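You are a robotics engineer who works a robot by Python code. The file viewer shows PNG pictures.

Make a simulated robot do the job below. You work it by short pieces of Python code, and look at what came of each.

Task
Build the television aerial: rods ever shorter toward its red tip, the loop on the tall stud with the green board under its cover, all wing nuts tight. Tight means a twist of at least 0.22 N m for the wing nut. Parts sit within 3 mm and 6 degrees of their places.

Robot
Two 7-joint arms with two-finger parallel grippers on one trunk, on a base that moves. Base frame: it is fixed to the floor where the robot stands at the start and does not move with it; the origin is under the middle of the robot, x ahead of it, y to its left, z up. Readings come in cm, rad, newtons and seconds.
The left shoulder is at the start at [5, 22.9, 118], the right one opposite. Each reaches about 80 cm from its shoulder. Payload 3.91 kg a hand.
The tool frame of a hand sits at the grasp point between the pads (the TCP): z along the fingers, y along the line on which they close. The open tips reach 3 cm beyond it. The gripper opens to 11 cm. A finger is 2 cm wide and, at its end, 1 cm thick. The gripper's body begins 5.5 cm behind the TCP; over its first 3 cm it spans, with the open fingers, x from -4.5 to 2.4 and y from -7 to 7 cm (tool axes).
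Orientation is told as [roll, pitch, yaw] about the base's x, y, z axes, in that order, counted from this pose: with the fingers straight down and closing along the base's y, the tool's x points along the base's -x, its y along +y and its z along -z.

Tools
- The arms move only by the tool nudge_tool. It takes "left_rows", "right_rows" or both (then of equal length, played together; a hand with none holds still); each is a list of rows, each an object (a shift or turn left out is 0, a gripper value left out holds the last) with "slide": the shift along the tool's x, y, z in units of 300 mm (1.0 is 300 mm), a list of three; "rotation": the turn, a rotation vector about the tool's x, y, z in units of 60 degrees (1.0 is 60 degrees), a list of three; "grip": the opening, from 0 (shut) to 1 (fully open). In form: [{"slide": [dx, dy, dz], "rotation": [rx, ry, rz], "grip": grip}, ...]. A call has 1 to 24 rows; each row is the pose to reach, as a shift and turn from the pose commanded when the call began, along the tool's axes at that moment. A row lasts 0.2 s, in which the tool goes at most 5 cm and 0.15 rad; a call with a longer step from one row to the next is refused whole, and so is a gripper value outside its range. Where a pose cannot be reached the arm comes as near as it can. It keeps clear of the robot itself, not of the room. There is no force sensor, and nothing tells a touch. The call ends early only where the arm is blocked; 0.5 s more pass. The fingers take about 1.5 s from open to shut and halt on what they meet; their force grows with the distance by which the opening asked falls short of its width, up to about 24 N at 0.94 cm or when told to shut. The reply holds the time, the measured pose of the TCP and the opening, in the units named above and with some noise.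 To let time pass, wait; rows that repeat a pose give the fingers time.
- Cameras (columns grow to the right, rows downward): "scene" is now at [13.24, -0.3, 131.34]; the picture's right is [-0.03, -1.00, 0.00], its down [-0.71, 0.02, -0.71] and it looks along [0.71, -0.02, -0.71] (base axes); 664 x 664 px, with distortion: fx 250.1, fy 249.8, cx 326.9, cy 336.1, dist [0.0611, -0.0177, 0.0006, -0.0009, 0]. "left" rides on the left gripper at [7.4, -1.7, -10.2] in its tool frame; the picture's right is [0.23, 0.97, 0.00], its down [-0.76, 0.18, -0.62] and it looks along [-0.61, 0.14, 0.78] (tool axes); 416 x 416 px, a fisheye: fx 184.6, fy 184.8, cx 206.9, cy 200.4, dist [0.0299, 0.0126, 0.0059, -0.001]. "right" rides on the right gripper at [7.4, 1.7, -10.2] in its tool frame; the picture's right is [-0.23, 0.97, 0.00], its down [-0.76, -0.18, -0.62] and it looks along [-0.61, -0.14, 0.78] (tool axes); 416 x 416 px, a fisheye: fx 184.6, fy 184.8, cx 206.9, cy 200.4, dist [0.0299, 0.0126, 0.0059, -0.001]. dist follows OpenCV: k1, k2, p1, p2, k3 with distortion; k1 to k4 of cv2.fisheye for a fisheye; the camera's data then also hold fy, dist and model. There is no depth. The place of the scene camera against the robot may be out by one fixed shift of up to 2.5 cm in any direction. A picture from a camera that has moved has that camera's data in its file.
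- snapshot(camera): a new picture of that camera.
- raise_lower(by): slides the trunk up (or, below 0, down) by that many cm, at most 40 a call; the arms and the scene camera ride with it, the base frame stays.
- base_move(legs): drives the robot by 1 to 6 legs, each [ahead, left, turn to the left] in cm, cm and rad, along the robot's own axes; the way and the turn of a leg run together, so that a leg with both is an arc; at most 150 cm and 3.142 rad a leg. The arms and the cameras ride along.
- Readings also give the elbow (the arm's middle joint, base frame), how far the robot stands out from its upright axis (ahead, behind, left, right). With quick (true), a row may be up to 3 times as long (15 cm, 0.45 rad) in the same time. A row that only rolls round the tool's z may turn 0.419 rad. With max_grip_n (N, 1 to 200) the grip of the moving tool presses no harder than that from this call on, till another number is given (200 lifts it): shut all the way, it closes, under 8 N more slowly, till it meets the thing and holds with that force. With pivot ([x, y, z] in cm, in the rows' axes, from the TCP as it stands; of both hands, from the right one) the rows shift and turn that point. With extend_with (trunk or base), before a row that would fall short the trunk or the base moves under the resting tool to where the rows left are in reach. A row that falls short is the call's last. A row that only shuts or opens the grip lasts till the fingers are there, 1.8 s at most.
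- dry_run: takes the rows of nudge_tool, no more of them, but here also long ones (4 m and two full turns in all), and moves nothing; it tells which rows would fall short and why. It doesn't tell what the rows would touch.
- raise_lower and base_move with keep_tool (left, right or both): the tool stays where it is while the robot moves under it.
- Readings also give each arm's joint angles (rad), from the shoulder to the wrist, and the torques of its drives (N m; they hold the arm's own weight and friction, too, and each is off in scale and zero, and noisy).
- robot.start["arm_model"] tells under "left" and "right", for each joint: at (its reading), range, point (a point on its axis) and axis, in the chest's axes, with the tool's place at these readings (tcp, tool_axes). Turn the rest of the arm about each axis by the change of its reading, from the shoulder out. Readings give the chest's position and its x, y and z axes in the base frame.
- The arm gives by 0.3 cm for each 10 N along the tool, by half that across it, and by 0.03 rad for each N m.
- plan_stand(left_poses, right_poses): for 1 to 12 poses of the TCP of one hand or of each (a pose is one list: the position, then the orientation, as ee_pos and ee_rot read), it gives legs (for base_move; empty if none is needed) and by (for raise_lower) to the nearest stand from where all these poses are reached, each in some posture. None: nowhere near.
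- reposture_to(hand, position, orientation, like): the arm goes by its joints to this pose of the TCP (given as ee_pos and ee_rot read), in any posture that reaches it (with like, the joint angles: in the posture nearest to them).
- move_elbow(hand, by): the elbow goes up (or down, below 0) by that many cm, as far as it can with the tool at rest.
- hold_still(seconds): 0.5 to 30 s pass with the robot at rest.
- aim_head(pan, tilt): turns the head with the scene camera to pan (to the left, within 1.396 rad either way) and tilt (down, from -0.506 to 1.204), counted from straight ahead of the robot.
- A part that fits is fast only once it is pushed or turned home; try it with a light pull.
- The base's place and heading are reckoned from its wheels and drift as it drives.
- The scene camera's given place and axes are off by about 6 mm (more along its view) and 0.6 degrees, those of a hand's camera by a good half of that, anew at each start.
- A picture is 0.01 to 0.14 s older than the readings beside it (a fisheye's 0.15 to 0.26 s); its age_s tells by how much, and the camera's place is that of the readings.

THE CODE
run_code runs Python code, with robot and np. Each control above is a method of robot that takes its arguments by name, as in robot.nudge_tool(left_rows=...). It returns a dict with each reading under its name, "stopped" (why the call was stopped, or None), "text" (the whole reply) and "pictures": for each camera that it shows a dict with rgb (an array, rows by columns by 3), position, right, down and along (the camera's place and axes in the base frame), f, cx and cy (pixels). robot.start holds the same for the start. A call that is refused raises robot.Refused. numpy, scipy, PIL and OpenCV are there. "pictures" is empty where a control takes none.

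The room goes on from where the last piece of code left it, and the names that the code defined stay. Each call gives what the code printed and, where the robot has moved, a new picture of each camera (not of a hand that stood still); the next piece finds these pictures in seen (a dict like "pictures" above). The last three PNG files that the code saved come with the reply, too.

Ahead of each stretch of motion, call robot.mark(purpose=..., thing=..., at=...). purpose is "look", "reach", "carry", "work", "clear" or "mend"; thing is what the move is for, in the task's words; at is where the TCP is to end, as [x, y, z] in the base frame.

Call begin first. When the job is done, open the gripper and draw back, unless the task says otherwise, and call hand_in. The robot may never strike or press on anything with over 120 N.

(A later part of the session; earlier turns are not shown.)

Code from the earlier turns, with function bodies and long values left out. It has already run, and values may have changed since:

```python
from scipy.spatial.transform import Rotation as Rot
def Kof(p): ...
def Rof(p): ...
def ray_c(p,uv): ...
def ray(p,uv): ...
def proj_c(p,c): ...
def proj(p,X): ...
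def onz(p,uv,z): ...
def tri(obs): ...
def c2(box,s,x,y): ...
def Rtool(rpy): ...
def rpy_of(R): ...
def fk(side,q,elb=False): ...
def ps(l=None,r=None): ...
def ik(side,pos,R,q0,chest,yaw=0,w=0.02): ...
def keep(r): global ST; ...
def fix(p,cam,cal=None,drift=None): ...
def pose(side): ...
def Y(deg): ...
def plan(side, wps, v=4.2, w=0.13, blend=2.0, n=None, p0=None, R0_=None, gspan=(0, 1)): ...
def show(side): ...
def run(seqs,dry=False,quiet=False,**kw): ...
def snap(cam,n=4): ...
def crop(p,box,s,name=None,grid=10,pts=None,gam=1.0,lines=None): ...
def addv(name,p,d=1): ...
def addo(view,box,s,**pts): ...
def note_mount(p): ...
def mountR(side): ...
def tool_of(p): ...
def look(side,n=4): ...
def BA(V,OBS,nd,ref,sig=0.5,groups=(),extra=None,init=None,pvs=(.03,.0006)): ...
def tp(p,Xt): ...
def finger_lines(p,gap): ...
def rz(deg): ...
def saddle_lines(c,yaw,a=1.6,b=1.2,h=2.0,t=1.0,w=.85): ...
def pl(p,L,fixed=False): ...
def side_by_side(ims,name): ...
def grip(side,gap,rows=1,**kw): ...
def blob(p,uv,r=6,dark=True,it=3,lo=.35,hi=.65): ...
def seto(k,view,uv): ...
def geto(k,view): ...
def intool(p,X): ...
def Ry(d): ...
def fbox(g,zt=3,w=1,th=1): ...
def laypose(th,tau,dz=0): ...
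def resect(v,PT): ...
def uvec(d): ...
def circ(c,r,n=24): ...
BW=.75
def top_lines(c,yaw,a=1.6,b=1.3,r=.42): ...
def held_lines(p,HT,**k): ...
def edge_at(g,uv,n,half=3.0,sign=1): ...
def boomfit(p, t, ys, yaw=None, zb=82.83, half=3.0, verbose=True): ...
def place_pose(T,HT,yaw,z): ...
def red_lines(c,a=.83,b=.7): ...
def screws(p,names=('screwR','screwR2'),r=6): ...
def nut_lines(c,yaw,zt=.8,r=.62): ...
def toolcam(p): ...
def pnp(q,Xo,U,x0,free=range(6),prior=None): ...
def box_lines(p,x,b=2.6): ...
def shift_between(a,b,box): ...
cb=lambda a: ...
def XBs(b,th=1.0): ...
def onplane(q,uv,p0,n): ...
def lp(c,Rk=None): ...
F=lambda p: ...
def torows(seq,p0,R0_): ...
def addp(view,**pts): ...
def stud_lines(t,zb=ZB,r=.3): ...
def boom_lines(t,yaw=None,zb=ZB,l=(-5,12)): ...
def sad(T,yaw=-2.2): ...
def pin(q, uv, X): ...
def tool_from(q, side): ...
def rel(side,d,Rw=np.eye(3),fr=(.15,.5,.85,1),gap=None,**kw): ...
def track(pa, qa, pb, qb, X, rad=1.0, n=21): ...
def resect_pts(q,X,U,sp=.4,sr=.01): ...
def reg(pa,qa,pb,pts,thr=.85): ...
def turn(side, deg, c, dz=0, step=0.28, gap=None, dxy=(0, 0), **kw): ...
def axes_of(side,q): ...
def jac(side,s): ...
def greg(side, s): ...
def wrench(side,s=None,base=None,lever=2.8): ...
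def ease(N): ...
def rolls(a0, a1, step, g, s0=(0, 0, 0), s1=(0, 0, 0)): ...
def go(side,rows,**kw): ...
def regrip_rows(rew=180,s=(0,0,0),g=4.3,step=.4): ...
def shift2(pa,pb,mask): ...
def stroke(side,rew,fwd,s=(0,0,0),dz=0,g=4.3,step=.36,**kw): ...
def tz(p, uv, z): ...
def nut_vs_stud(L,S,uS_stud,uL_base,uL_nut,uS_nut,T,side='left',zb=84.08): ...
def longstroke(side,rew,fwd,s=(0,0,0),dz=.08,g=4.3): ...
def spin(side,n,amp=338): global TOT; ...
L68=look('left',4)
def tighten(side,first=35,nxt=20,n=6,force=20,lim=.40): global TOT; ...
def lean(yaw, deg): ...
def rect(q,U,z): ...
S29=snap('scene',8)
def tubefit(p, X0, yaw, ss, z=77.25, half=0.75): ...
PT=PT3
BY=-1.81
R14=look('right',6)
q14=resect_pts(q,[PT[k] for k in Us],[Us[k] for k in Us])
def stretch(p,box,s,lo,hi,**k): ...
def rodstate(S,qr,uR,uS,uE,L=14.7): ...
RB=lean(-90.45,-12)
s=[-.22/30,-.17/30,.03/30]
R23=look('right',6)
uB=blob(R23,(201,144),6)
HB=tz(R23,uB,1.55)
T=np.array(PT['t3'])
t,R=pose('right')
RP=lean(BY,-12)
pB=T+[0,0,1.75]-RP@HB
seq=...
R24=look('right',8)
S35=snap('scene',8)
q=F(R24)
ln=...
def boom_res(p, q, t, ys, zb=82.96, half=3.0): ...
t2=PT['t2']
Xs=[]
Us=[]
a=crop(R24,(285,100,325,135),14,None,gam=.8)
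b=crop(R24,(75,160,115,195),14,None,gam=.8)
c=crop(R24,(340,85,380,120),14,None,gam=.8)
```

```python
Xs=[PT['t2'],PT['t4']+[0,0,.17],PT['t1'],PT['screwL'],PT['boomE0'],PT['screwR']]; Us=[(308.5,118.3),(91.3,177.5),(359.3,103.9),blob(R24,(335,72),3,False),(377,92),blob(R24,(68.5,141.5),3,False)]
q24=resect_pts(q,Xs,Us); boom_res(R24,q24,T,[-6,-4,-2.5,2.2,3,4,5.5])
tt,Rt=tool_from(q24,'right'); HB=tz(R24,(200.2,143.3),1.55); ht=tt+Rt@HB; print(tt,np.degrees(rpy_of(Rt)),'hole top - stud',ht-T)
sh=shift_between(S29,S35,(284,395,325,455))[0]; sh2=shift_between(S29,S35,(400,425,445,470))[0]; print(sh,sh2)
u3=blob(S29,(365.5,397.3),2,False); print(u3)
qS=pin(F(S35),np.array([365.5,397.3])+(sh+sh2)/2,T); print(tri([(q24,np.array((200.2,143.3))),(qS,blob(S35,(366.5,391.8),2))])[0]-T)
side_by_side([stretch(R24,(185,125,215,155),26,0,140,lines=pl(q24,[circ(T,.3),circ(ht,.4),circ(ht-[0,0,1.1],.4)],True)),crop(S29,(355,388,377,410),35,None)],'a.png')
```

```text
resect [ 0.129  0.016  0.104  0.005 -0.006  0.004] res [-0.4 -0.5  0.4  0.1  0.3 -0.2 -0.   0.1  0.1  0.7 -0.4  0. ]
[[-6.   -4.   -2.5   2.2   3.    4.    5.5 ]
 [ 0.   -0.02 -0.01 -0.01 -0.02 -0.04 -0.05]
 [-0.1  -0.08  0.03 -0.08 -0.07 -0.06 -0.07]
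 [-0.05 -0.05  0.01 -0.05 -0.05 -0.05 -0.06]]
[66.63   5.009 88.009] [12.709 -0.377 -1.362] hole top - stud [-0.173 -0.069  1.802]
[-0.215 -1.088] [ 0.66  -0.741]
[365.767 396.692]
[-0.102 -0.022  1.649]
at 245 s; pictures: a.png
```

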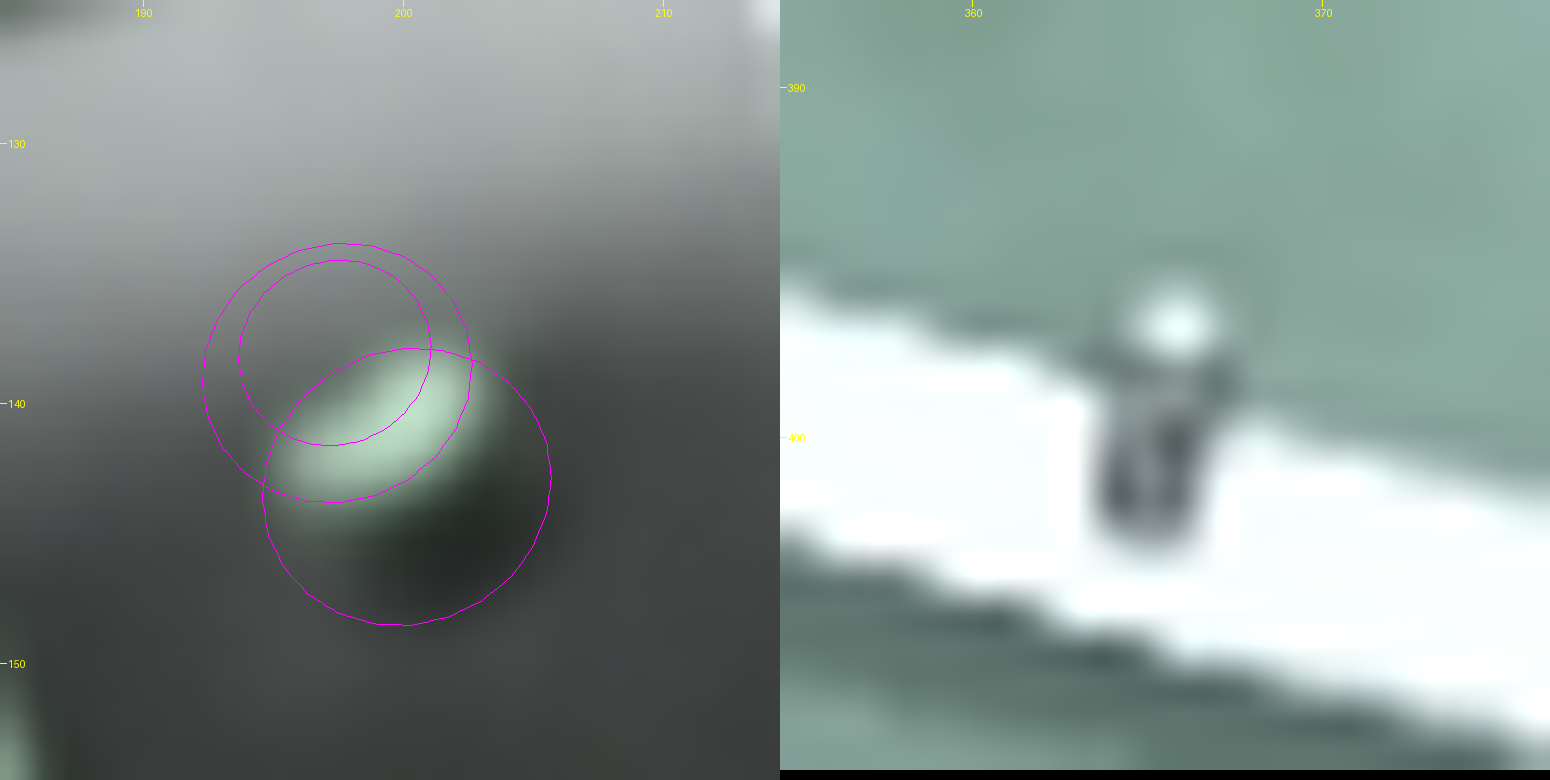

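```python
t,R=pose('right'); dd=np.array([.10,.04,0]); Rn=Rot.from_rotvec([-.006,.002,-.005]).as_matrix(); C=t+(ht-[0,0,1.1]-tt)
seq=[]
for a,z in((.6,.12),(1,.33),(1,.42),(1,.42)):
    Rw=Rot.from_rotvec(np.array([-.006,.002,-.005])*a).as_matrix(); seq.append((C+Rw@(t-C)+dd*a+[0,0,-z],Rw@R,0))
r=run({'right':seq}); wrench('right')
R25=look('right',10); S36=snap('scene',8)
pts3=[(PT['screwL'],1.0),(t2+[0,0,-.2],.7),(t2+[2.03,-1.3,-2],.9),(t2+[-2.03,-1.3,-2],.9),(t2+[-2.03,1.3,-2],.9),(PT['t4'],1.5),(PT['t4']+[-1.6,1.3,-1],1.),(PT['t1'],1.5)]
q25=reg(R24,q24,R25,pts3); boom_res(R25,q25,T,[-6,-4,-2.5,2.2,3,4,5.5])
tt,Rt=tool_from(q25,'right'); ht=tt+Rt@HB; print(tt,np.degrees(rpy_of(Rt)),'hole top - stud',ht-T)
sh=(shift_between(S29,S36,(284,395,325,455))[0]+shift_between(S29,S36,(400,425,445,470))[0])/2
qS=pin(F(S36),np.array([365.6,397.2])+sh,T); print(tri([(q25,np.array((200.2,143.3))),(qS,blob(S36,(366.3,392.8),2))])[0]-T)
side_by_side([stretch(R25,(185,125,215,155),26,0,140,lines=pl(q25,[circ(T,.3),circ(ht,.4),circ(ht-[0,0,1.1],.4)],True)),stretch(R25,(185,125,215,155),26,0,100)],'a.png')
```

```text
right [66.56, 4.78, 87.6] [11.86 -0.29 -1.6 ] gap 0.63 q [1.382, 0.735, -1.559, 1.929, -1.735, 1.306, -1.627] tq [12.31, 0.93, 5.9, 1.22, 0.0, -0.27, -0.06] elb [62.26, -29.04, 108.25]
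t 246.1 rows 4 chest [22.38, 3.49, 112.89]
right lateral F [-0.1 -1.3] twist -0.01 tq [12.31  0.93  5.9   1.22  0.   -0.27 -0.06]
right tool from cam [66.763  4.877 87.501] [11.828 -0.134 -1.618]
resect [-0.013  0.021 -0.106  0.005 -0.005  0.002] res [-0.1  0.1  0.2 -0.  -0.3 -0.   0.1  0.  -0.1  0.   0.1 -0.1 -0.1  0.1  0.2 -0.1]
[[-6.   -4.   -2.5   2.2   3.    4.    5.5 ]
 [-0.01 -0.03 -0.13 -0.02 -0.03 -0.05 -0.05]
 [-0.1  -0.09   nan -0.09 -0.08 -0.07 -0.07]
 [-0.06 -0.06   nan -0.05 -0.05 -0.06 -0.06]]
[66.804  4.976 87.439] [12.146 -0.418 -1.49 ] hole top - stud [ 0.002 -0.109  1.226]
[-0.266 -0.147  1.96 ]
at 246 s; pictures: scene, a.png
```

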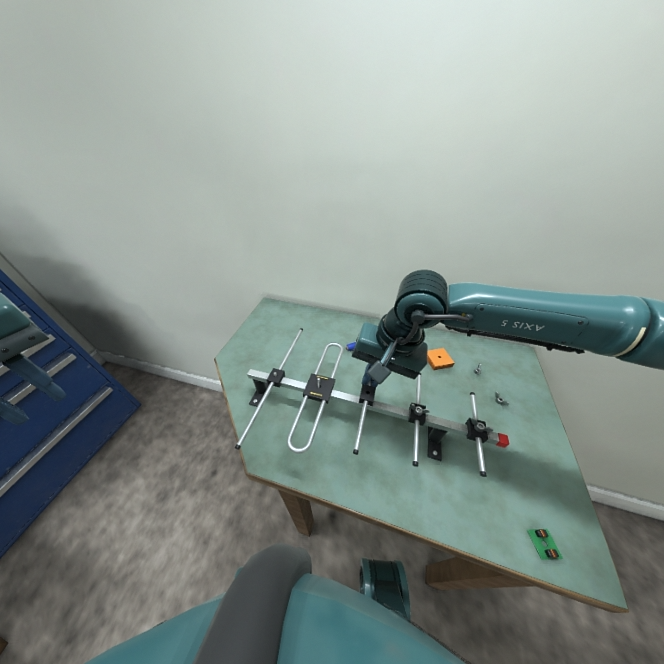

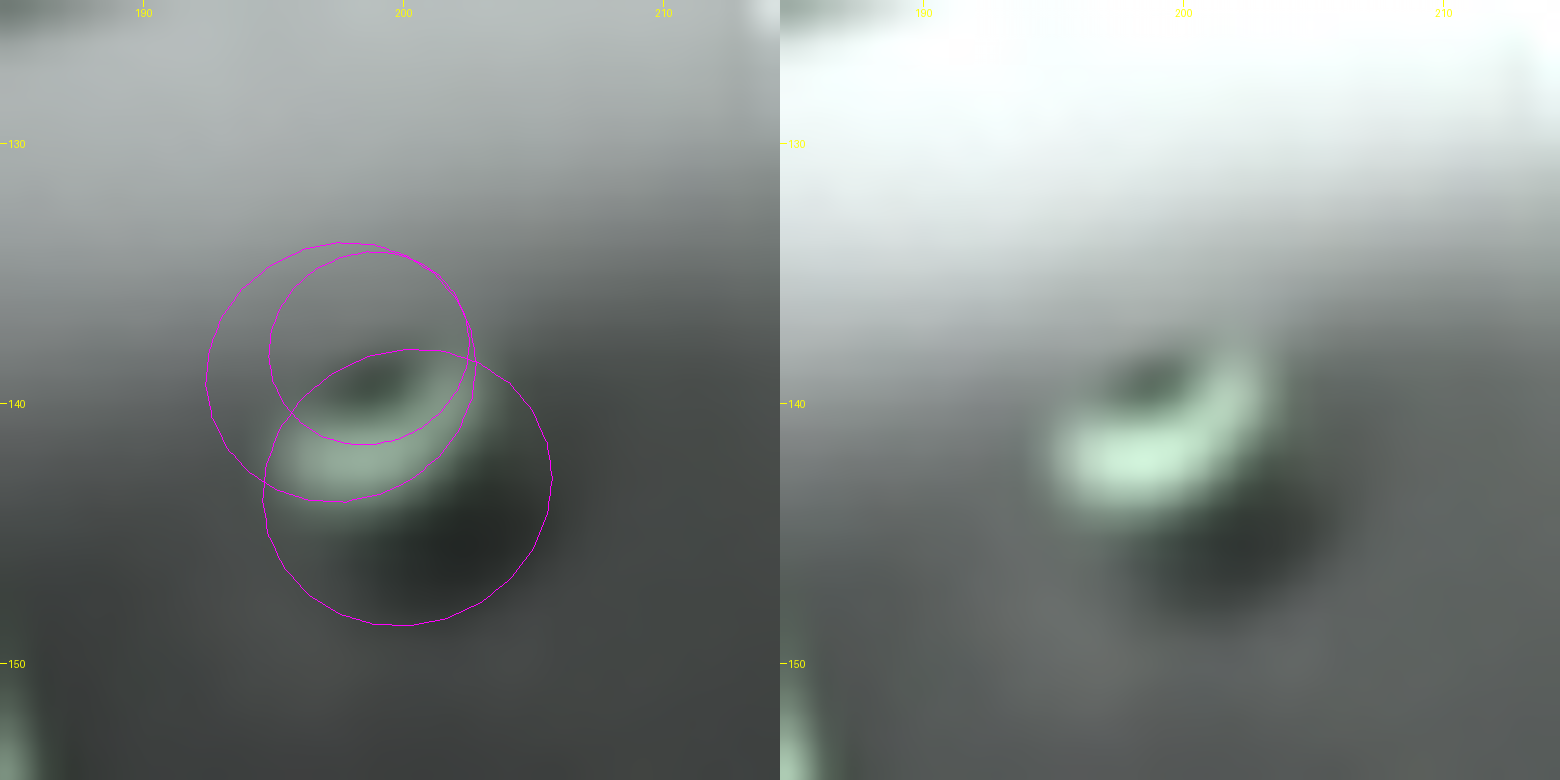

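```python
print(sh,blob(S36,(366.3,392.8),2),blob(S35,(366.5,391.8),2),shift_between(S35,S36,(284,395,325,455))[0],shift_between(S35,S36,(400,425,445,470))[0])
print(proj(qS,ht),proj(qS,T+[0,0,1.3]))
side_by_side([crop(S,(345,372,390,417),17,None,gam=.7) for S in (S35,S36)],'a.png')
```

```text
[ 0.204 -0.909] [367.405 391.903] [366.521 391.973] [-0.032 -0.029] [-0.034 -0.059]
[367.078 392.873] [366.532 392.532]
at 246 s; pictures: a.png
```

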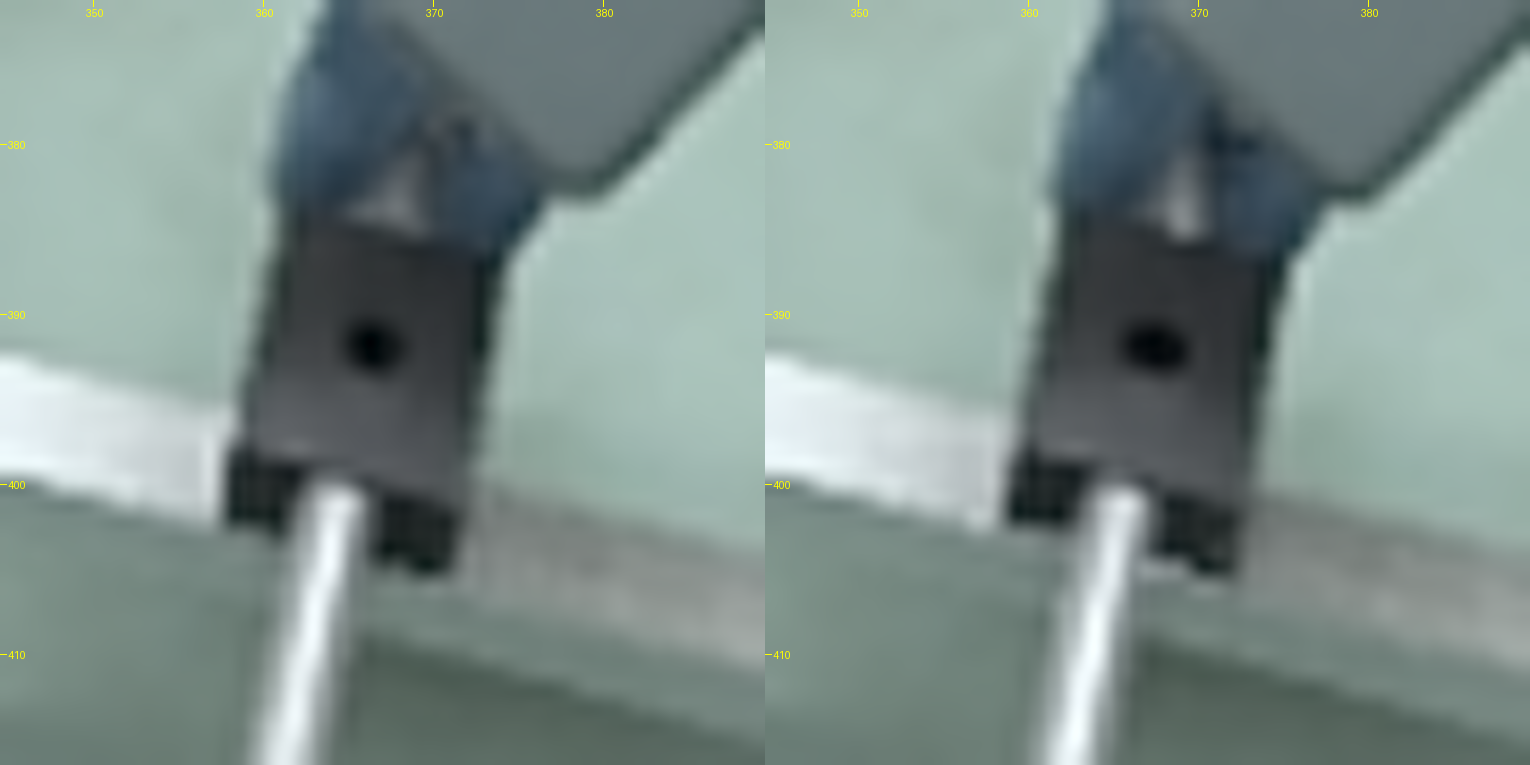

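```python
keep(robot.hold_still(seconds=.5)); show('right')
R26=look('right',10); S37=snap('scene',8)
q26=reg(R24,q24,R26,pts3); boom_res(R26,q26,T,[-6,-4,2.2,3,4,5.5])
tt,Rt=tool_from(q26,'right'); ht=tt+Rt@HB; print(tt,np.degrees(rpy_of(Rt)),'hole top - stud',ht-T)
sh=(shift_between(S29,S37,(284,395,325,455))[0]+shift_between(S29,S37,(400,425,445,470))[0])/2
qS=pin(F(S37),np.array([365.6,397.2])+sh,T); u=blob(S37,(366.8,392.3),2); print(u,tri([(q26,np.array((200.2,143.3))),(qS,u)])[0]-T)
side_by_side([stretch(R26,(185,125,215,155),26,0,140,lines=pl(q26,[circ(T,.3),circ(ht,.4),circ(ht-[0,0,1.1],.4)],True)),stretch(R26,(185,125,215,155),26,0,100)],'a.png')
```

```text
right [66.55, 4.78, 87.6] [11.86 -0.29 -1.6 ] gap 0.63 q [1.381, 0.735, -1.559, 1.93, -1.735, 1.306, -1.627] tq [12.82, 0.63, 5.77, 1.16, 0.02, -0.18, -0.05] elb [62.26, -29.04, 108.25]
right tool from cam [66.753  4.878 87.511] [11.829 -0.135 -1.612]
resect [-0.04  -0.068 -0.124  0.006 -0.007  0.002] res [-0.   0.1  0.2  0.  -0.1 -0.1 -0.   0.  -0.1  0.   0.1 -0.1 -0.1  0.1  0.1 -0.1]
[[-6.   -4.    2.2   3.    4.    5.5 ]
 [-0.01 -0.03 -0.02 -0.03 -0.04 -0.05]
 [-0.09 -0.05 -0.08 -0.07 -0.06 -0.07]
 [-0.05 -0.04 -0.05 -0.05 -0.05 -0.06]]
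[66.793  4.887 87.449] [12.155 -0.552 -1.497] hole top - stud [-0.005 -0.198  1.229]
[367.421 391.947] [-0.222 -0.19   1.855]
at 247 s; pictures: scene, a.png
```

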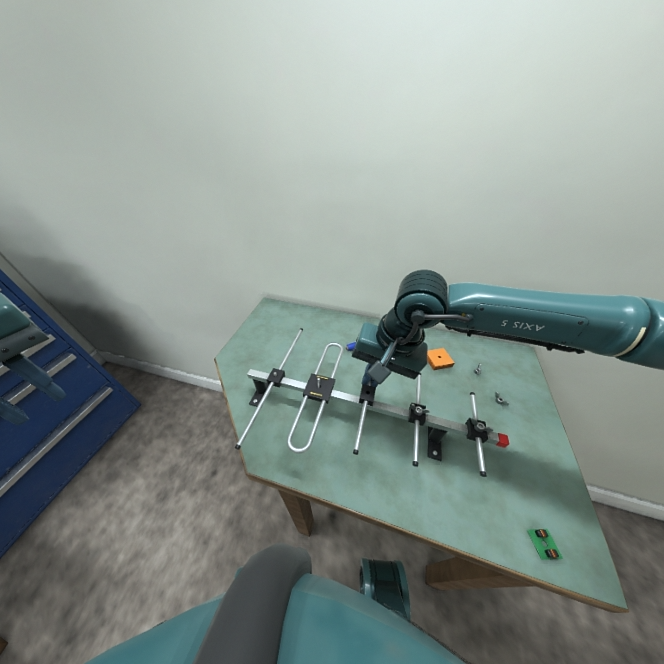

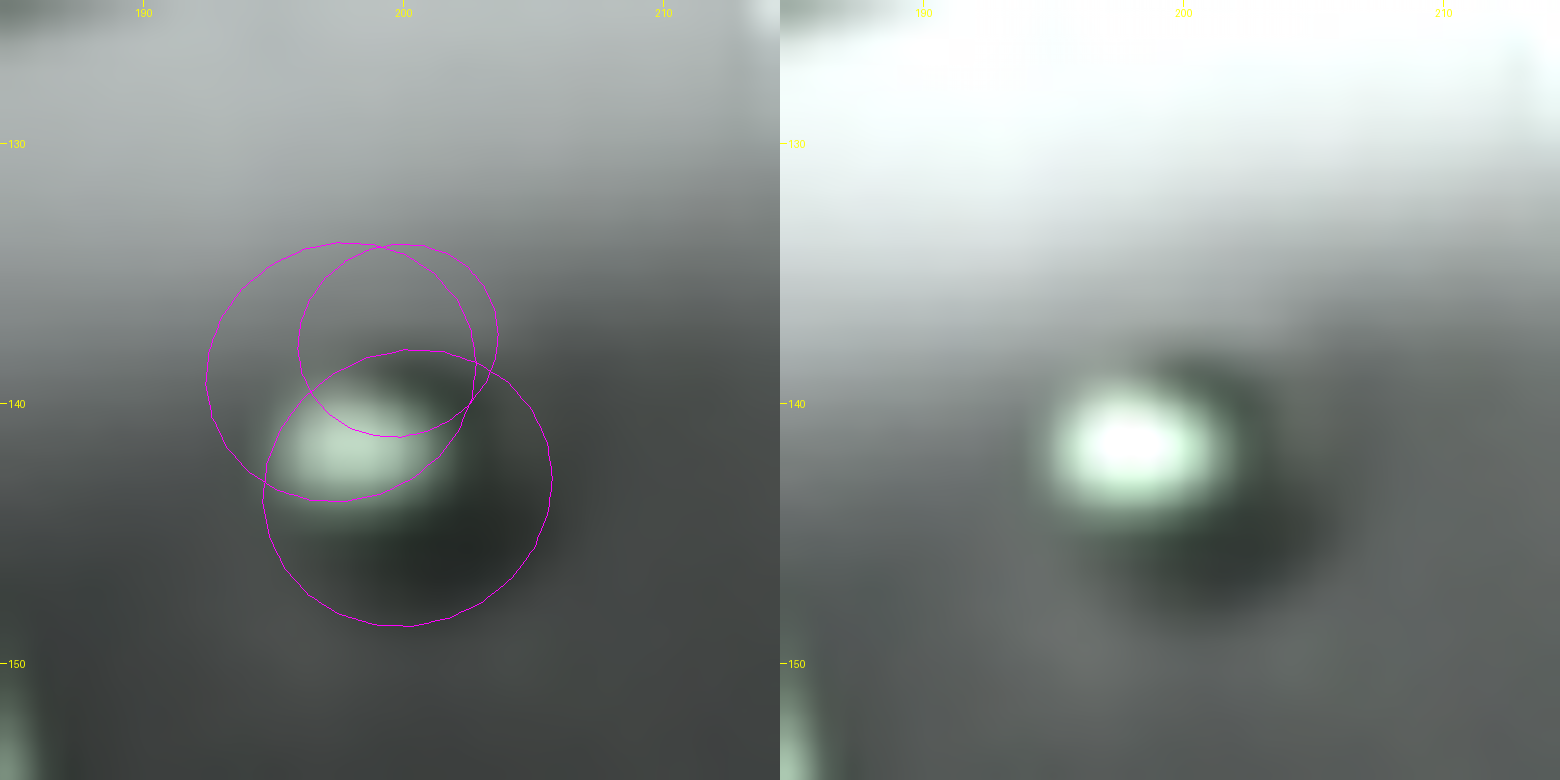

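```python
t,R=pose('right'); dd=np.array([-.05,.17,0])
r=run({'right':[(t+dd*a,R,0) for a in (.6,1,1,1)]})
R27=look('right',10)
q27=reg(R24,q24,R27,pts3)
tt,Rt=tool_from(q27,'right'); ht=tt+Rt@HB; print(tt,np.degrees(rpy_of(Rt)),'hole top - stud',ht-T)
side_by_side([stretch(R27,(185,125,215,155),26,0,140,lines=pl(q27,[circ(T,.3),circ(ht,.4),circ(ht-[0,0,1.1],.4)],True)),stretch(R27,(185,125,215,155),26,0,100)],'a.png')
```

```text
right [66.59, 4.99, 87.51] [11.86 -0.29 -1.6 ] gap 0.63 q [1.381, 0.728, -1.559, 1.93, -1.738, 1.306, -1.62] tq [13.48, 0.19, 5.73, 0.78, 0.01, -0.23, -0.04] elb [62.22, -28.5, 108.56]
t 247.5 rows 4 chest [22.38, 3.5, 112.89]
right tool from cam [66.621  4.95  87.495] [11.829 -0.237 -1.67 ]
resect [-0.03  -0.022 -0.197  0.006 -0.005  0.003] res [-0.   0.1  0.2 -0.2 -0.4 -0.   0.1  0.  -0.1  0.1  0.1 -0.2 -0.1  0.2  0.2 -0. ]
[66.642  5.016 87.34 ] [12.159 -0.507 -1.48 ] hole top - stud [-0.157 -0.069  1.122]
at 248 s; pictures: scene, a.png
```

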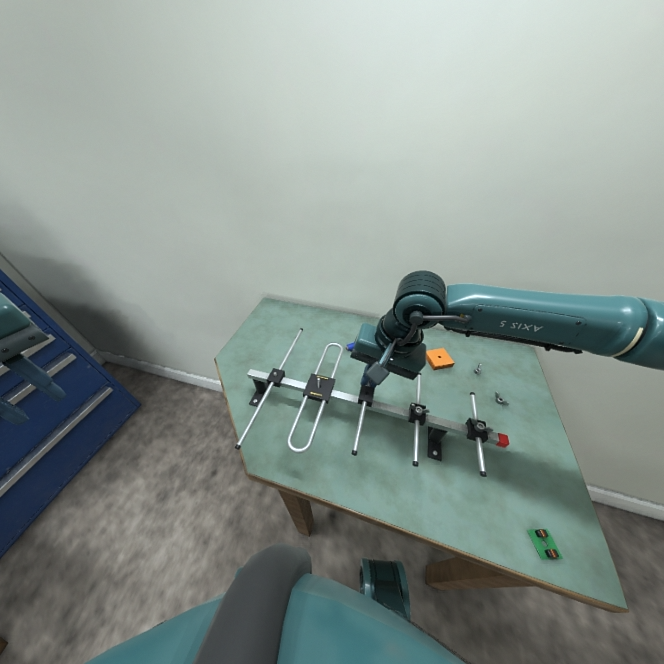

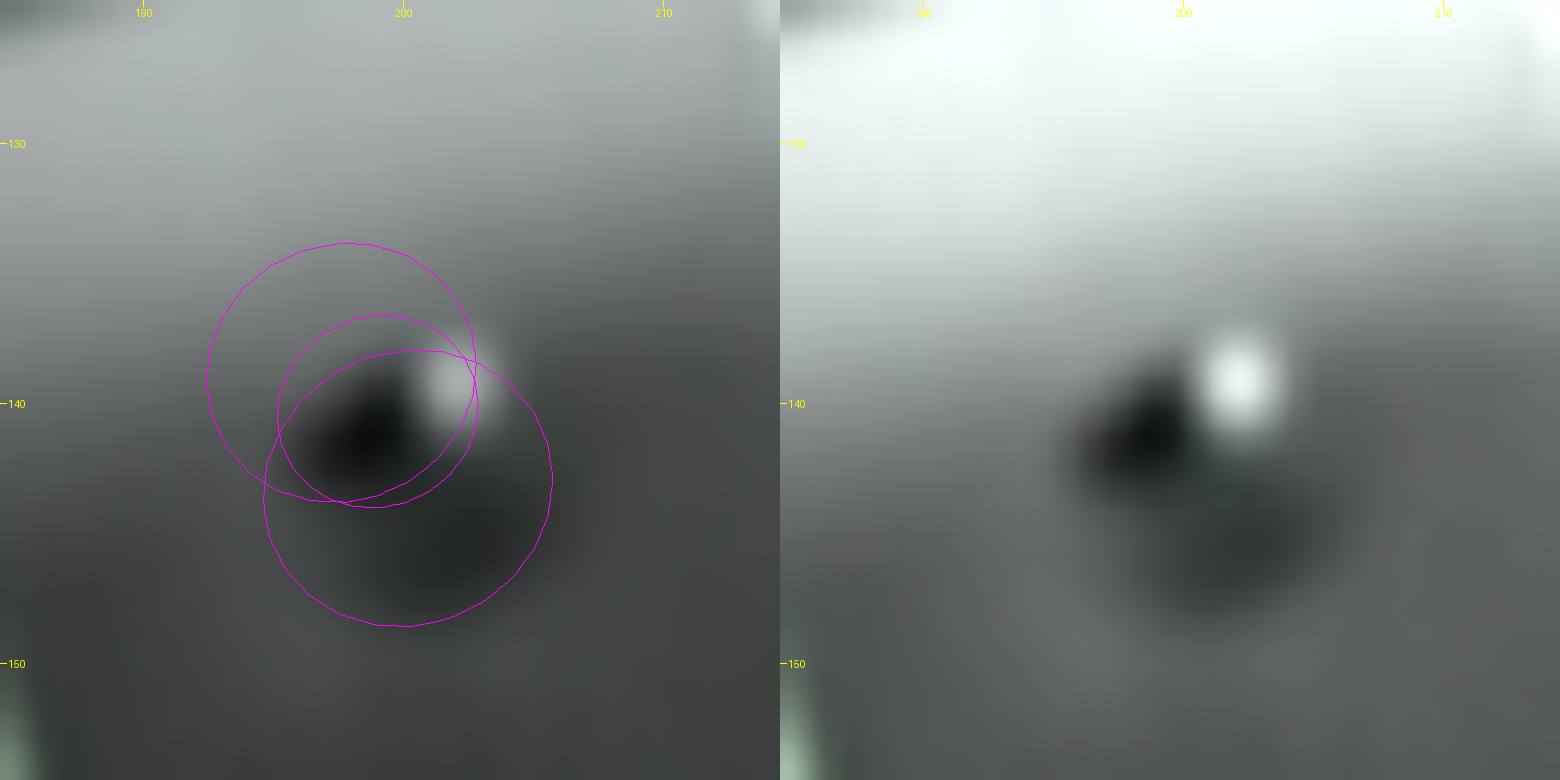

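```python
t,R=pose('right'); dd=np.array([.05,.05,0])
r=run({'right':[(t+dd*a+[0,0,-z],R,0) for a,z in ((1,.05),(1,.25),(1,.55),(1,.8),(1,.85),(1,.85))]}); wrench('right')
R28=look('right',8)
q28=reg(R24,q24,R28,pts3)
tt,Rt=tool_from(q28,'right'); ht=tt+Rt@HB; print(tt,np.degrees(rpy_of(Rt)),'hole top - stud',ht-T)
side_by_side([stretch(R_,(170,108,228,172),14,0,140) for R_ in (R27,R28)],'a.png')
```

```text
right [66.65, 5.03, 86.83] [11.86 -0.29 -1.6 ] gap 0.63 q [1.367, 0.726, -1.567, 1.92, -1.752, 1.292, -1.625] tq [13.36, 0.04, 5.8, 1.21, 0.05, -0.25, -0.01] elb [62.34, -28.44, 107.9]
t 248.8 rows 6 chest [22.38, 3.49, 112.89]
right lateral F [ 0.1 -1.2] twist 0.04 tq [13.36  0.04  5.8   1.21  0.05 -0.25 -0.01]
right tool from cam [66.666  5.079 86.844] [11.907 -0.147 -1.638]
resect [ 0.028 -0.07  -0.275  0.004 -0.007  0.002] res [-0.2  0.1  0.4 -0.1 -0.2 -0.1 -0.1  0.1 -0.1  0.1  0.2 -0.3 -0.2  0.3  0.3  0. ]
[66.763  5.075 86.623] [12.165 -0.514 -1.502] hole top - stud [-0.036 -0.009  0.405]
at 249 s; pictures: scene, right, a.png
```

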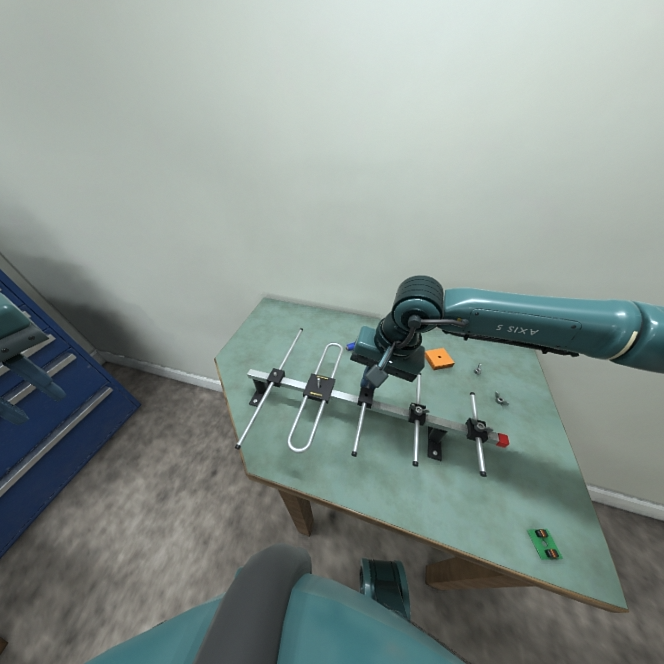

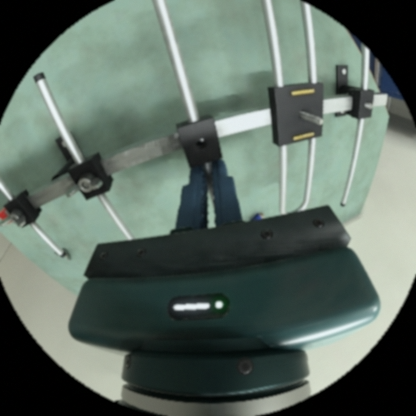

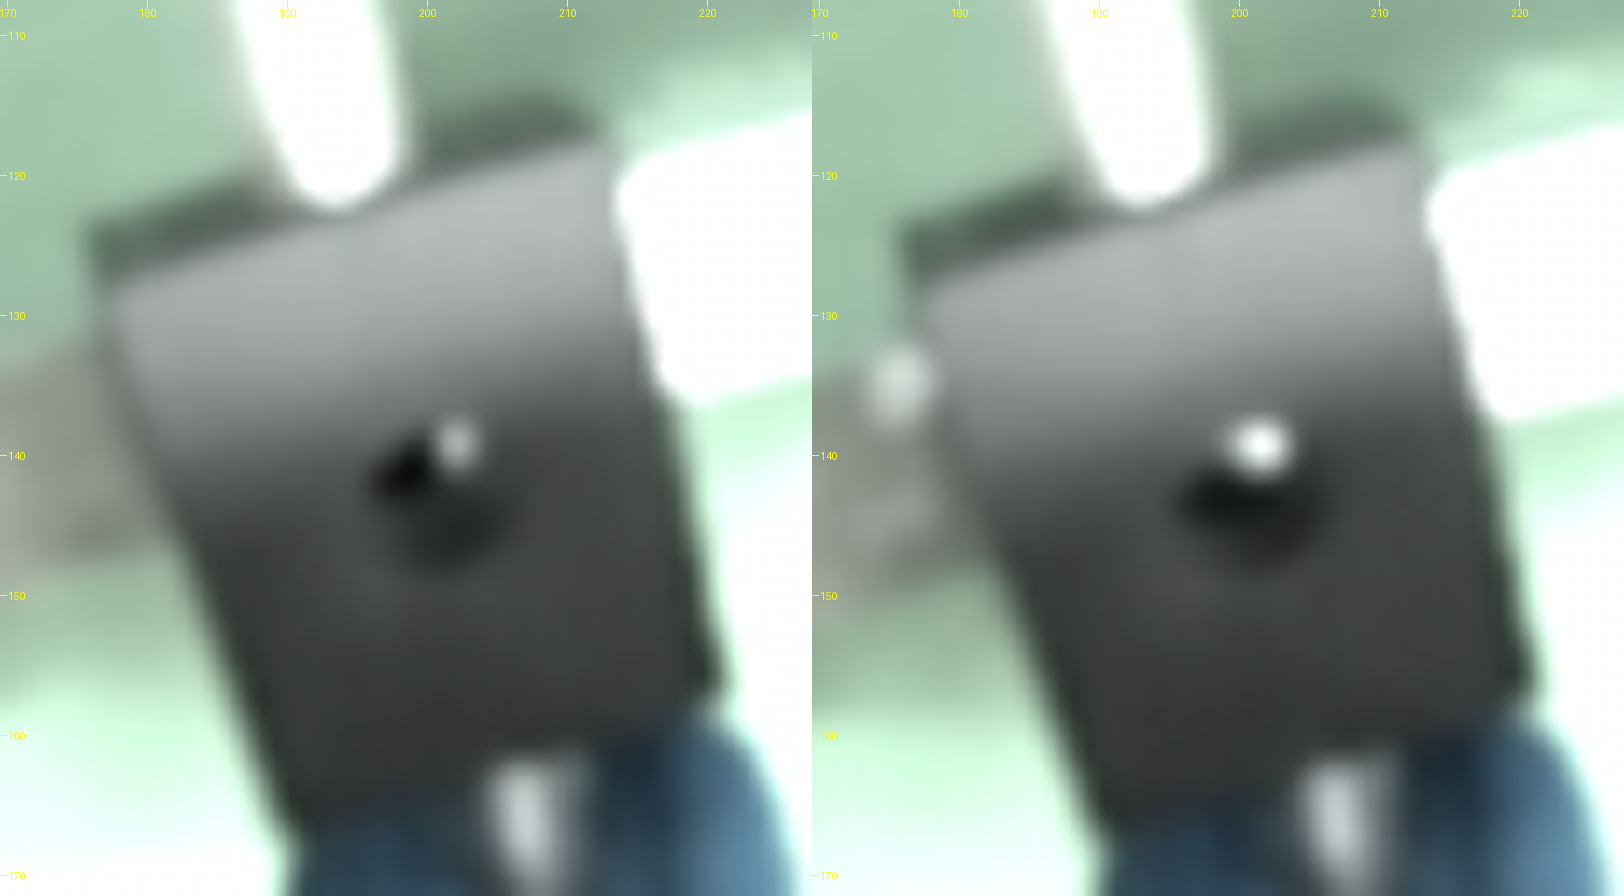

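```python
t,R=pose('right')
r=run({'right':[(t+[0,0,-z],R,0) for z in (.25,.65,1.0,1.17,1.2)]}); wrench('right')
R29=look('right',8)
q29=reg(R28,q28,R29,pts3)
tt,Rt=tool_from(q29,'right'); ht=tt+Rt@HB; print(tt,np.degrees(rpy_of(Rt)),'hole top - stud',ht-T)
side_by_side([stretch(R_,(170,108,228,172),14,0,140) for R_ in (R28,R29)],'a.png')
```

```text
right [66.64, 5.11, 85.63] [11.8  -0.17 -1.89] gap 0.63 q [1.346, 0.721, -1.578, 1.909, -1.773, 1.276, -1.623] tq [12.36, -0.82, 4.85, 2.51, 0.59, -0.31, 0.02] elb [62.03, -28.59, 107.52]
t 250.2 rows 5 chest [22.39, 3.48, 112.9]
right lateral F [ 2.7 -1.7] twist 0.07 tq [12.36 -0.82  4.85  2.51  0.59 -0.31  0.02]
right tool from cam [66.724  5.057 85.522] [11.76  -0.14  -1.838]
resect [ 0.035 -0.04  -0.048  0.004 -0.002  0.001] res [-0.2  0.   0.8  0.5 -0.1 -0.1 -0.2 -0.  -0.1 -0.1 -0.   0.   0.1 -0.1  0.3 -0. ]
[66.784  5.071 85.494] [12.019 -0.265 -1.8  ] hole top - stud [-0.02  0.   -0.71]
at 250 s; pictures: scene, right, a.png
```

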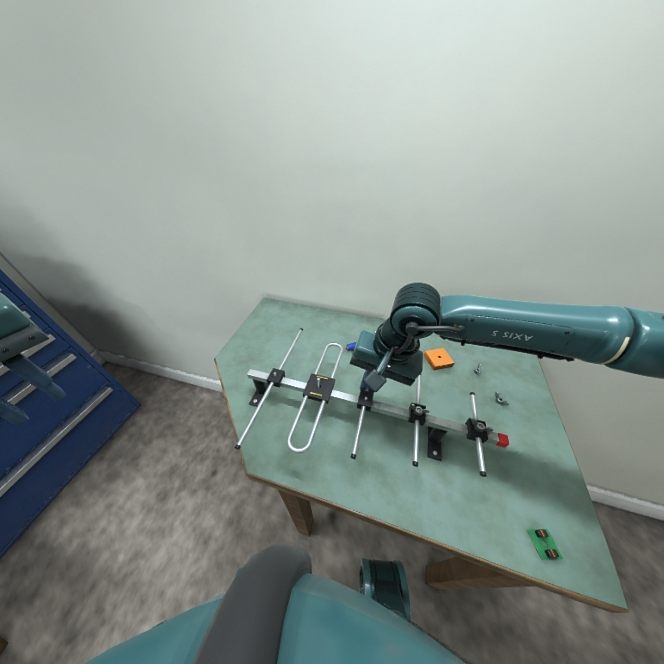

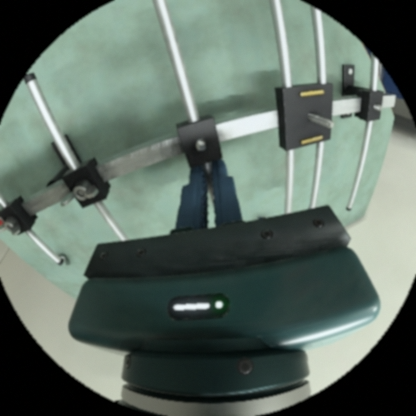

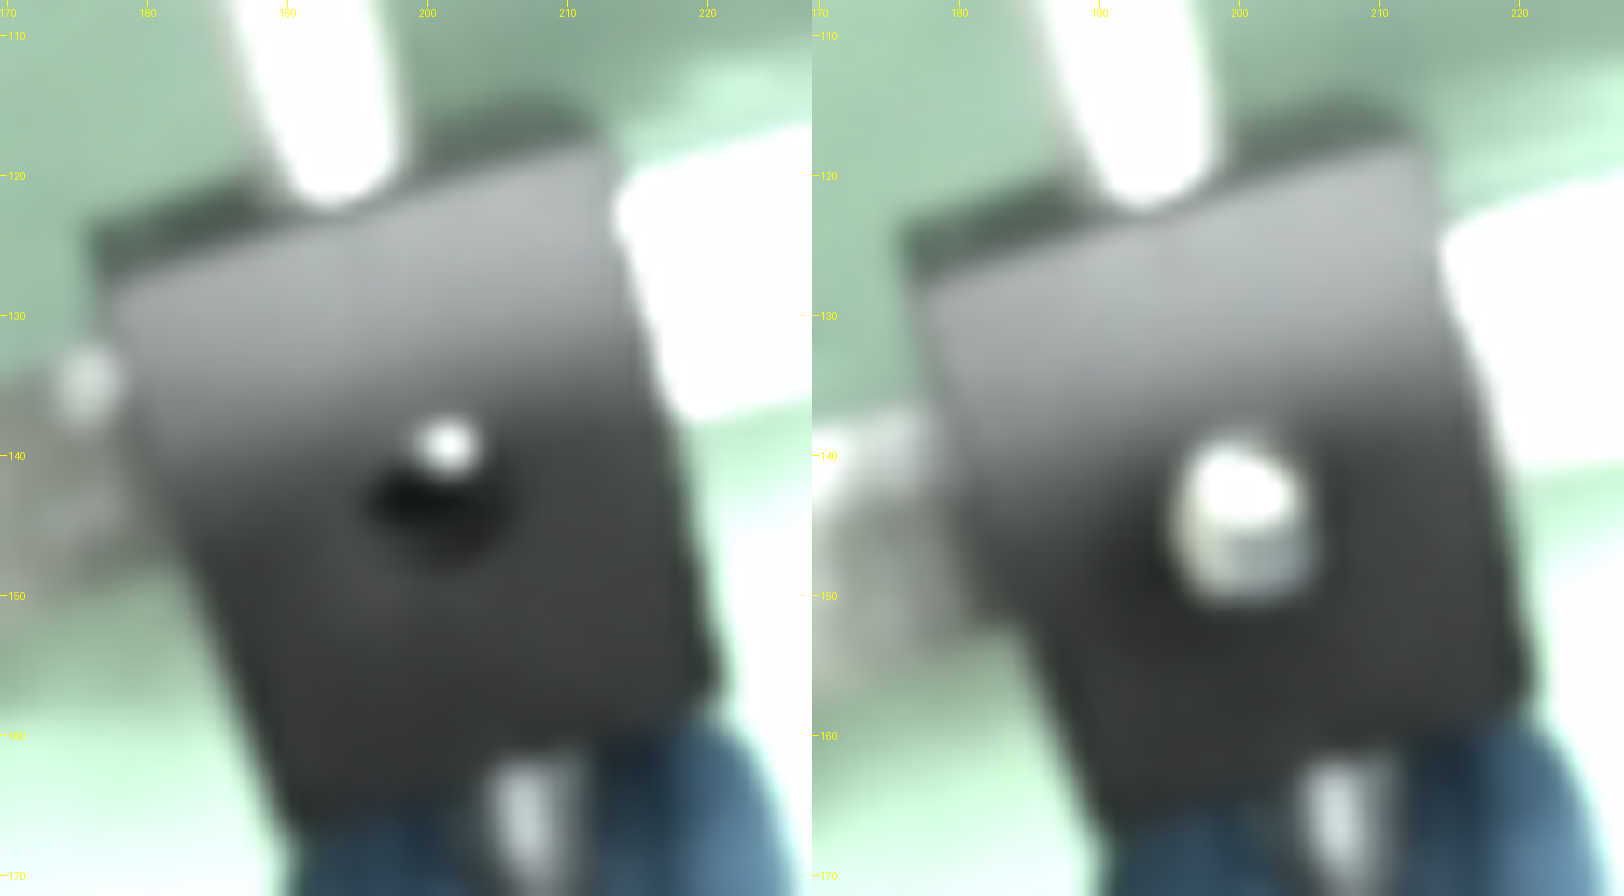

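```python
POS2={'board':([50.87,-24.23,79.2],Y(-74)),'boardH':([50.87,-24.23,83],Y(-74)),'boardH2':([53,-22,90],Y(-74)),'s2':([63.75,14.94,88],Y(-92)),'cover':([84,-10.5,79.3],Y(-63)),'n4':([87.2,0,79.1],Y(-90)),'n1t':([64,24.4,87.5],Y(-90))}
for cz in (116,118,120):
    print(cz)
    for k,(p,R) in POS2.items():
        q_,e=ik('right',p,R,np.array(ST['right_joint angles']),np.array([22.3,3.45,cz]),.289); print('  ',k,q_.round(2),round(e,2))
S38=snap('scene',12)
side_by_side([crop(S38,(522,522,568,568),16,None,gam=.9),crop(L68,(297,77,343,123),16,None,gam=.8)],'a.png')
```

```text
116
   board [ 1.06  1.64 -1.93  2.4  -2.27  1.   -0.59] 0.0
   boardH [ 1.14  1.74 -1.89  2.49 -2.16  1.09 -0.68] 0.0
   boardH2 [ 2.28  1.85 -2.55  2.49 -1.85  1.56 -0.82] 1.52
   s2 [ 1.3   0.28 -1.53  1.62 -1.83  1.55  0.09] 0.0
   cover [ 1.23  0.7  -1.57  1.12 -1.71  1.26 -1.31] 0.0
   n4 [ 1.25  0.3  -1.53  0.66 -1.71  1.29 -0.91] 0.0
   n1t [ 1.32 -0.04 -1.54  1.22 -1.82  1.52 -0.02] 0.0
118
   board [ 1.01  1.59 -1.94  2.35 -2.33  0.95 -0.55] 0.0
   boardH [ 1.1   1.69 -1.92  2.45 -2.22  1.04 -0.63] 0.0
   boardH2 [ 2.17  1.81 -2.55  2.49 -1.93  1.45 -0.79] 0.99
   s2 [ 1.26  0.28 -1.53  1.6  -1.88  1.54  0.08] 0.0
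   cover [ 1.2   0.67 -1.58  1.07 -1.72  1.22 -1.33] 0.0
   n4 [ 1.22  0.26 -1.53  0.57 -1.71  1.26 -0.96] 0.0
   n1t [ 1.28 -0.04 -1.55  1.19 -1.85  1.5  -0.03] 0.0
120
   board [ 0.94  1.54 -1.93  2.3  -2.37  0.91 -0.51] 0.0
   boardH [ 1.05  1.64 -1.94  2.4  -2.28  0.99 -0.59] 0.0
   boardH2 [ 1.73  1.7  -2.25  2.49 -2.01  1.28 -0.7 ] 0.32
   s2 [ 1.21  0.27 -1.53  1.58 -1.92  1.52  0.06] 0.0
   cover [ 1.17  0.65 -1.58  1.02 -1.72  1.19 -1.35] 0.0
   n4 [ 1.19  0.2  -1.53  0.45 -1.71  1.22 -1.02] 0.0
   n1t [ 1.24 -0.05 -1.56  1.16 -1.88  1.47 -0.05] 0.0
at 250 s; pictures: a.png
```

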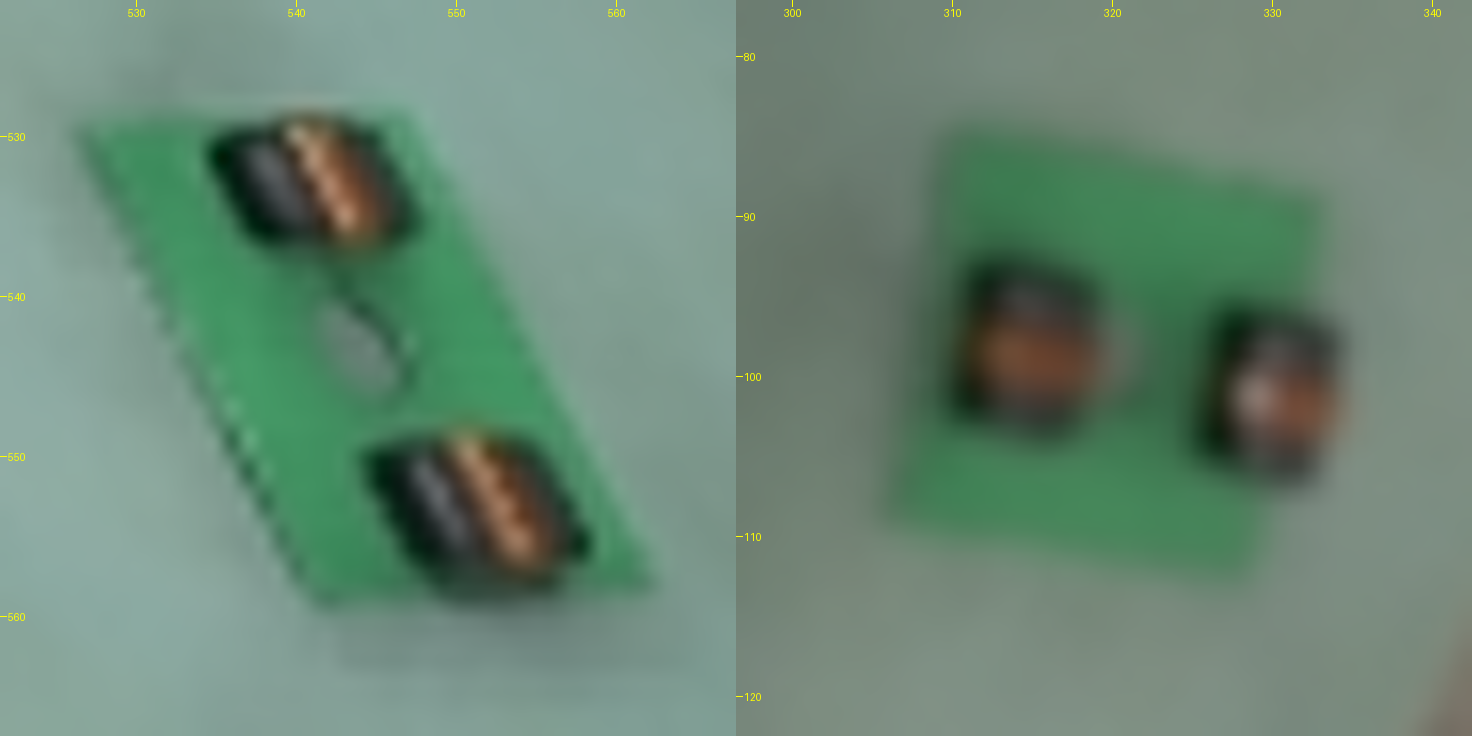

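```python
robot.mark(purpose='clear',thing='second longest rod',at=[66.7,5.1,91.6])
grip('right',2.4)
r=keep(robot.raise_lower(by=6)); show('right'); print(ST['chest position'])
qS=pin(F(S38),np.array([365.6,397.2])+sh,PT['t3'])
PBd=rect(qS,[(526,529.2),(547.3,528.5),(562.8,558.2),(541.5,559.6)],76.12); print(onz(qS,(544.2,543),76.12))
t,R=pose('right'); B0=np.array([50.87,-24.23,79.25])
robot.mark(purpose='reach',thing='green board',at=B0.tolist())
seq=plan('right',[([57,-17,91],Y(-64),4.2),([53,-23,87.5],Y(-74),4.4),(B0+[0,0,3.5],Y(-74),4.4)],v=4.0,w=.14,blend=1.6)
print(np.array([np.r_[s[0],np.degrees(rpy_of(s[1]))] for s in seq]).round(1)); r=run({'right':seq},dry=True)
```

```text
right [66.36, 5.05, 85.55] [11.8  -0.23 -1.78] gap 2.35 q [1.344, 0.719, -1.58, 1.911, -1.778, 1.274, -1.618] tq [12.82, 0.86, 5.63, 0.89, 0.05, -0.19, -0.03] elb [62.31, -28.54, 107.24]
right [66.48, 5.06, 91.52] [11.75 -0.17 -1.95] gap 2.35 q [1.335, 0.717, -1.578, 1.908, -1.785, 1.272, -1.62] tq [13.12, 1.21, 5.85, 1.36, 0.1, -0.12, -0.03] elb [61.82, -28.29, 113.58]
[22.32, 3.38, 119.11]
ctr [ 50.94 -24.21  76.12] sides [3.34 3.47 3.19 3.52] dirs [ -72.7 -163.2  108.2   19.2]
[ 51.    -24.228  76.12 ]
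[[ 66.2   4.4  91.5  11.4   0.   -3.8]
 [ 65.4   2.4  91.5  10.5   0.5  -9.3]
 [ 64.2  -0.2  91.4   9.1   1.  -16.7]
 [ 63.1  -2.8  91.3   7.7   1.4 -24. ]
 [ 62.   -5.4  91.3   6.2   1.5 -31.4]
 [ 60.9  -8.   91.2   4.7   1.5 -38.8]
 [ 59.7 -10.7  91.1   3.3   1.3 -46.2]
 [ 58.6 -13.3  91.1   1.9   0.9 -53.5]
 [ 57.4 -15.9  91.    0.5   0.3 -60.9]
 [ 55.9 -18.6  90.    0.    0.  -66.7]
 [ 54.1 -21.4  88.4   0.    0.  -71.4]
 [ 52.4 -23.3  86.    0.    0.  -74. ]
 [ 51.2 -24.   83.6   0.    0.  -74. ]
 [ 50.9 -24.2  82.7   0.    0.  -74. ]]
14 every row is in reach
at 252 s; pictures: scene, right, left
```

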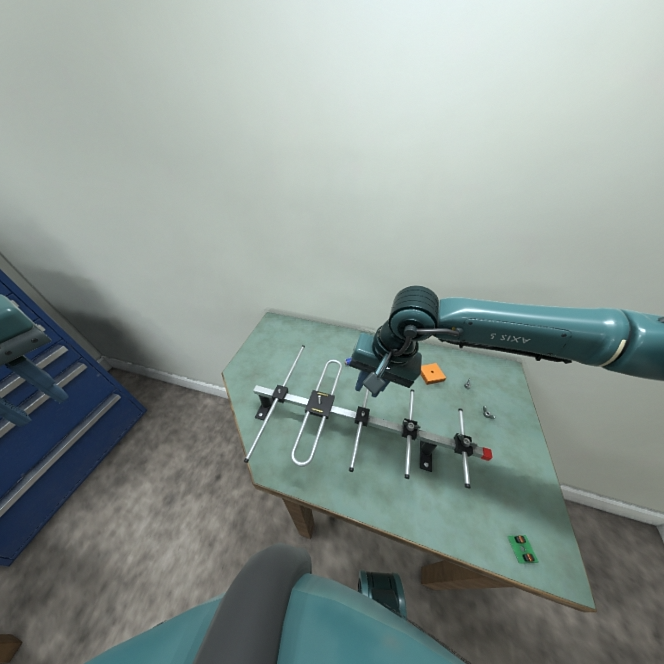

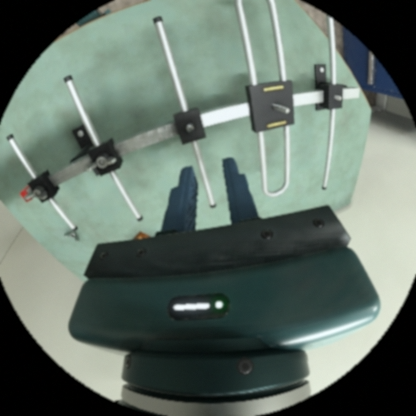

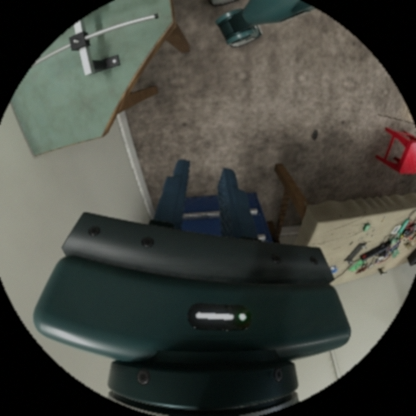

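```python
seq=plan('right',[([57,-17,91],Y(-63),4.2),([53,-23,87.5],Y(-72.5),4.4),(B0+[.05,0,3.5],Y(-72.5),4.4)],v=4.0,w=.14,blend=1.6)
r=run({'right':seq+[seq[-1]]*2})
R30=look('right',8); S39=snap('scene',6)
crop(R30,(165,115,245,195),12,'a.png',gam=.9,lines=pl(R30,[np.r_[PBd,PBd[:1]]]))
```

```text
right [51.04, -24.08, 82.69] [ -0.11   0.29 -72.48] gap 4.38 q [0.942, 1.646, -1.805, 2.407, -2.251, 0.997, -0.627] tq [3.37, 5.36, 2.29, 2.79, 0.0, 0.02, -0.06] elb [41.99, -47.13, 119.1]
t 256.1 rows 16 chest [22.3, 3.37, 119.11]
right tool from cam [ 51.066 -24.086  82.673] [ -0.121   0.319 -72.436]
at 256 s; pictures: scene, right, a.png
```

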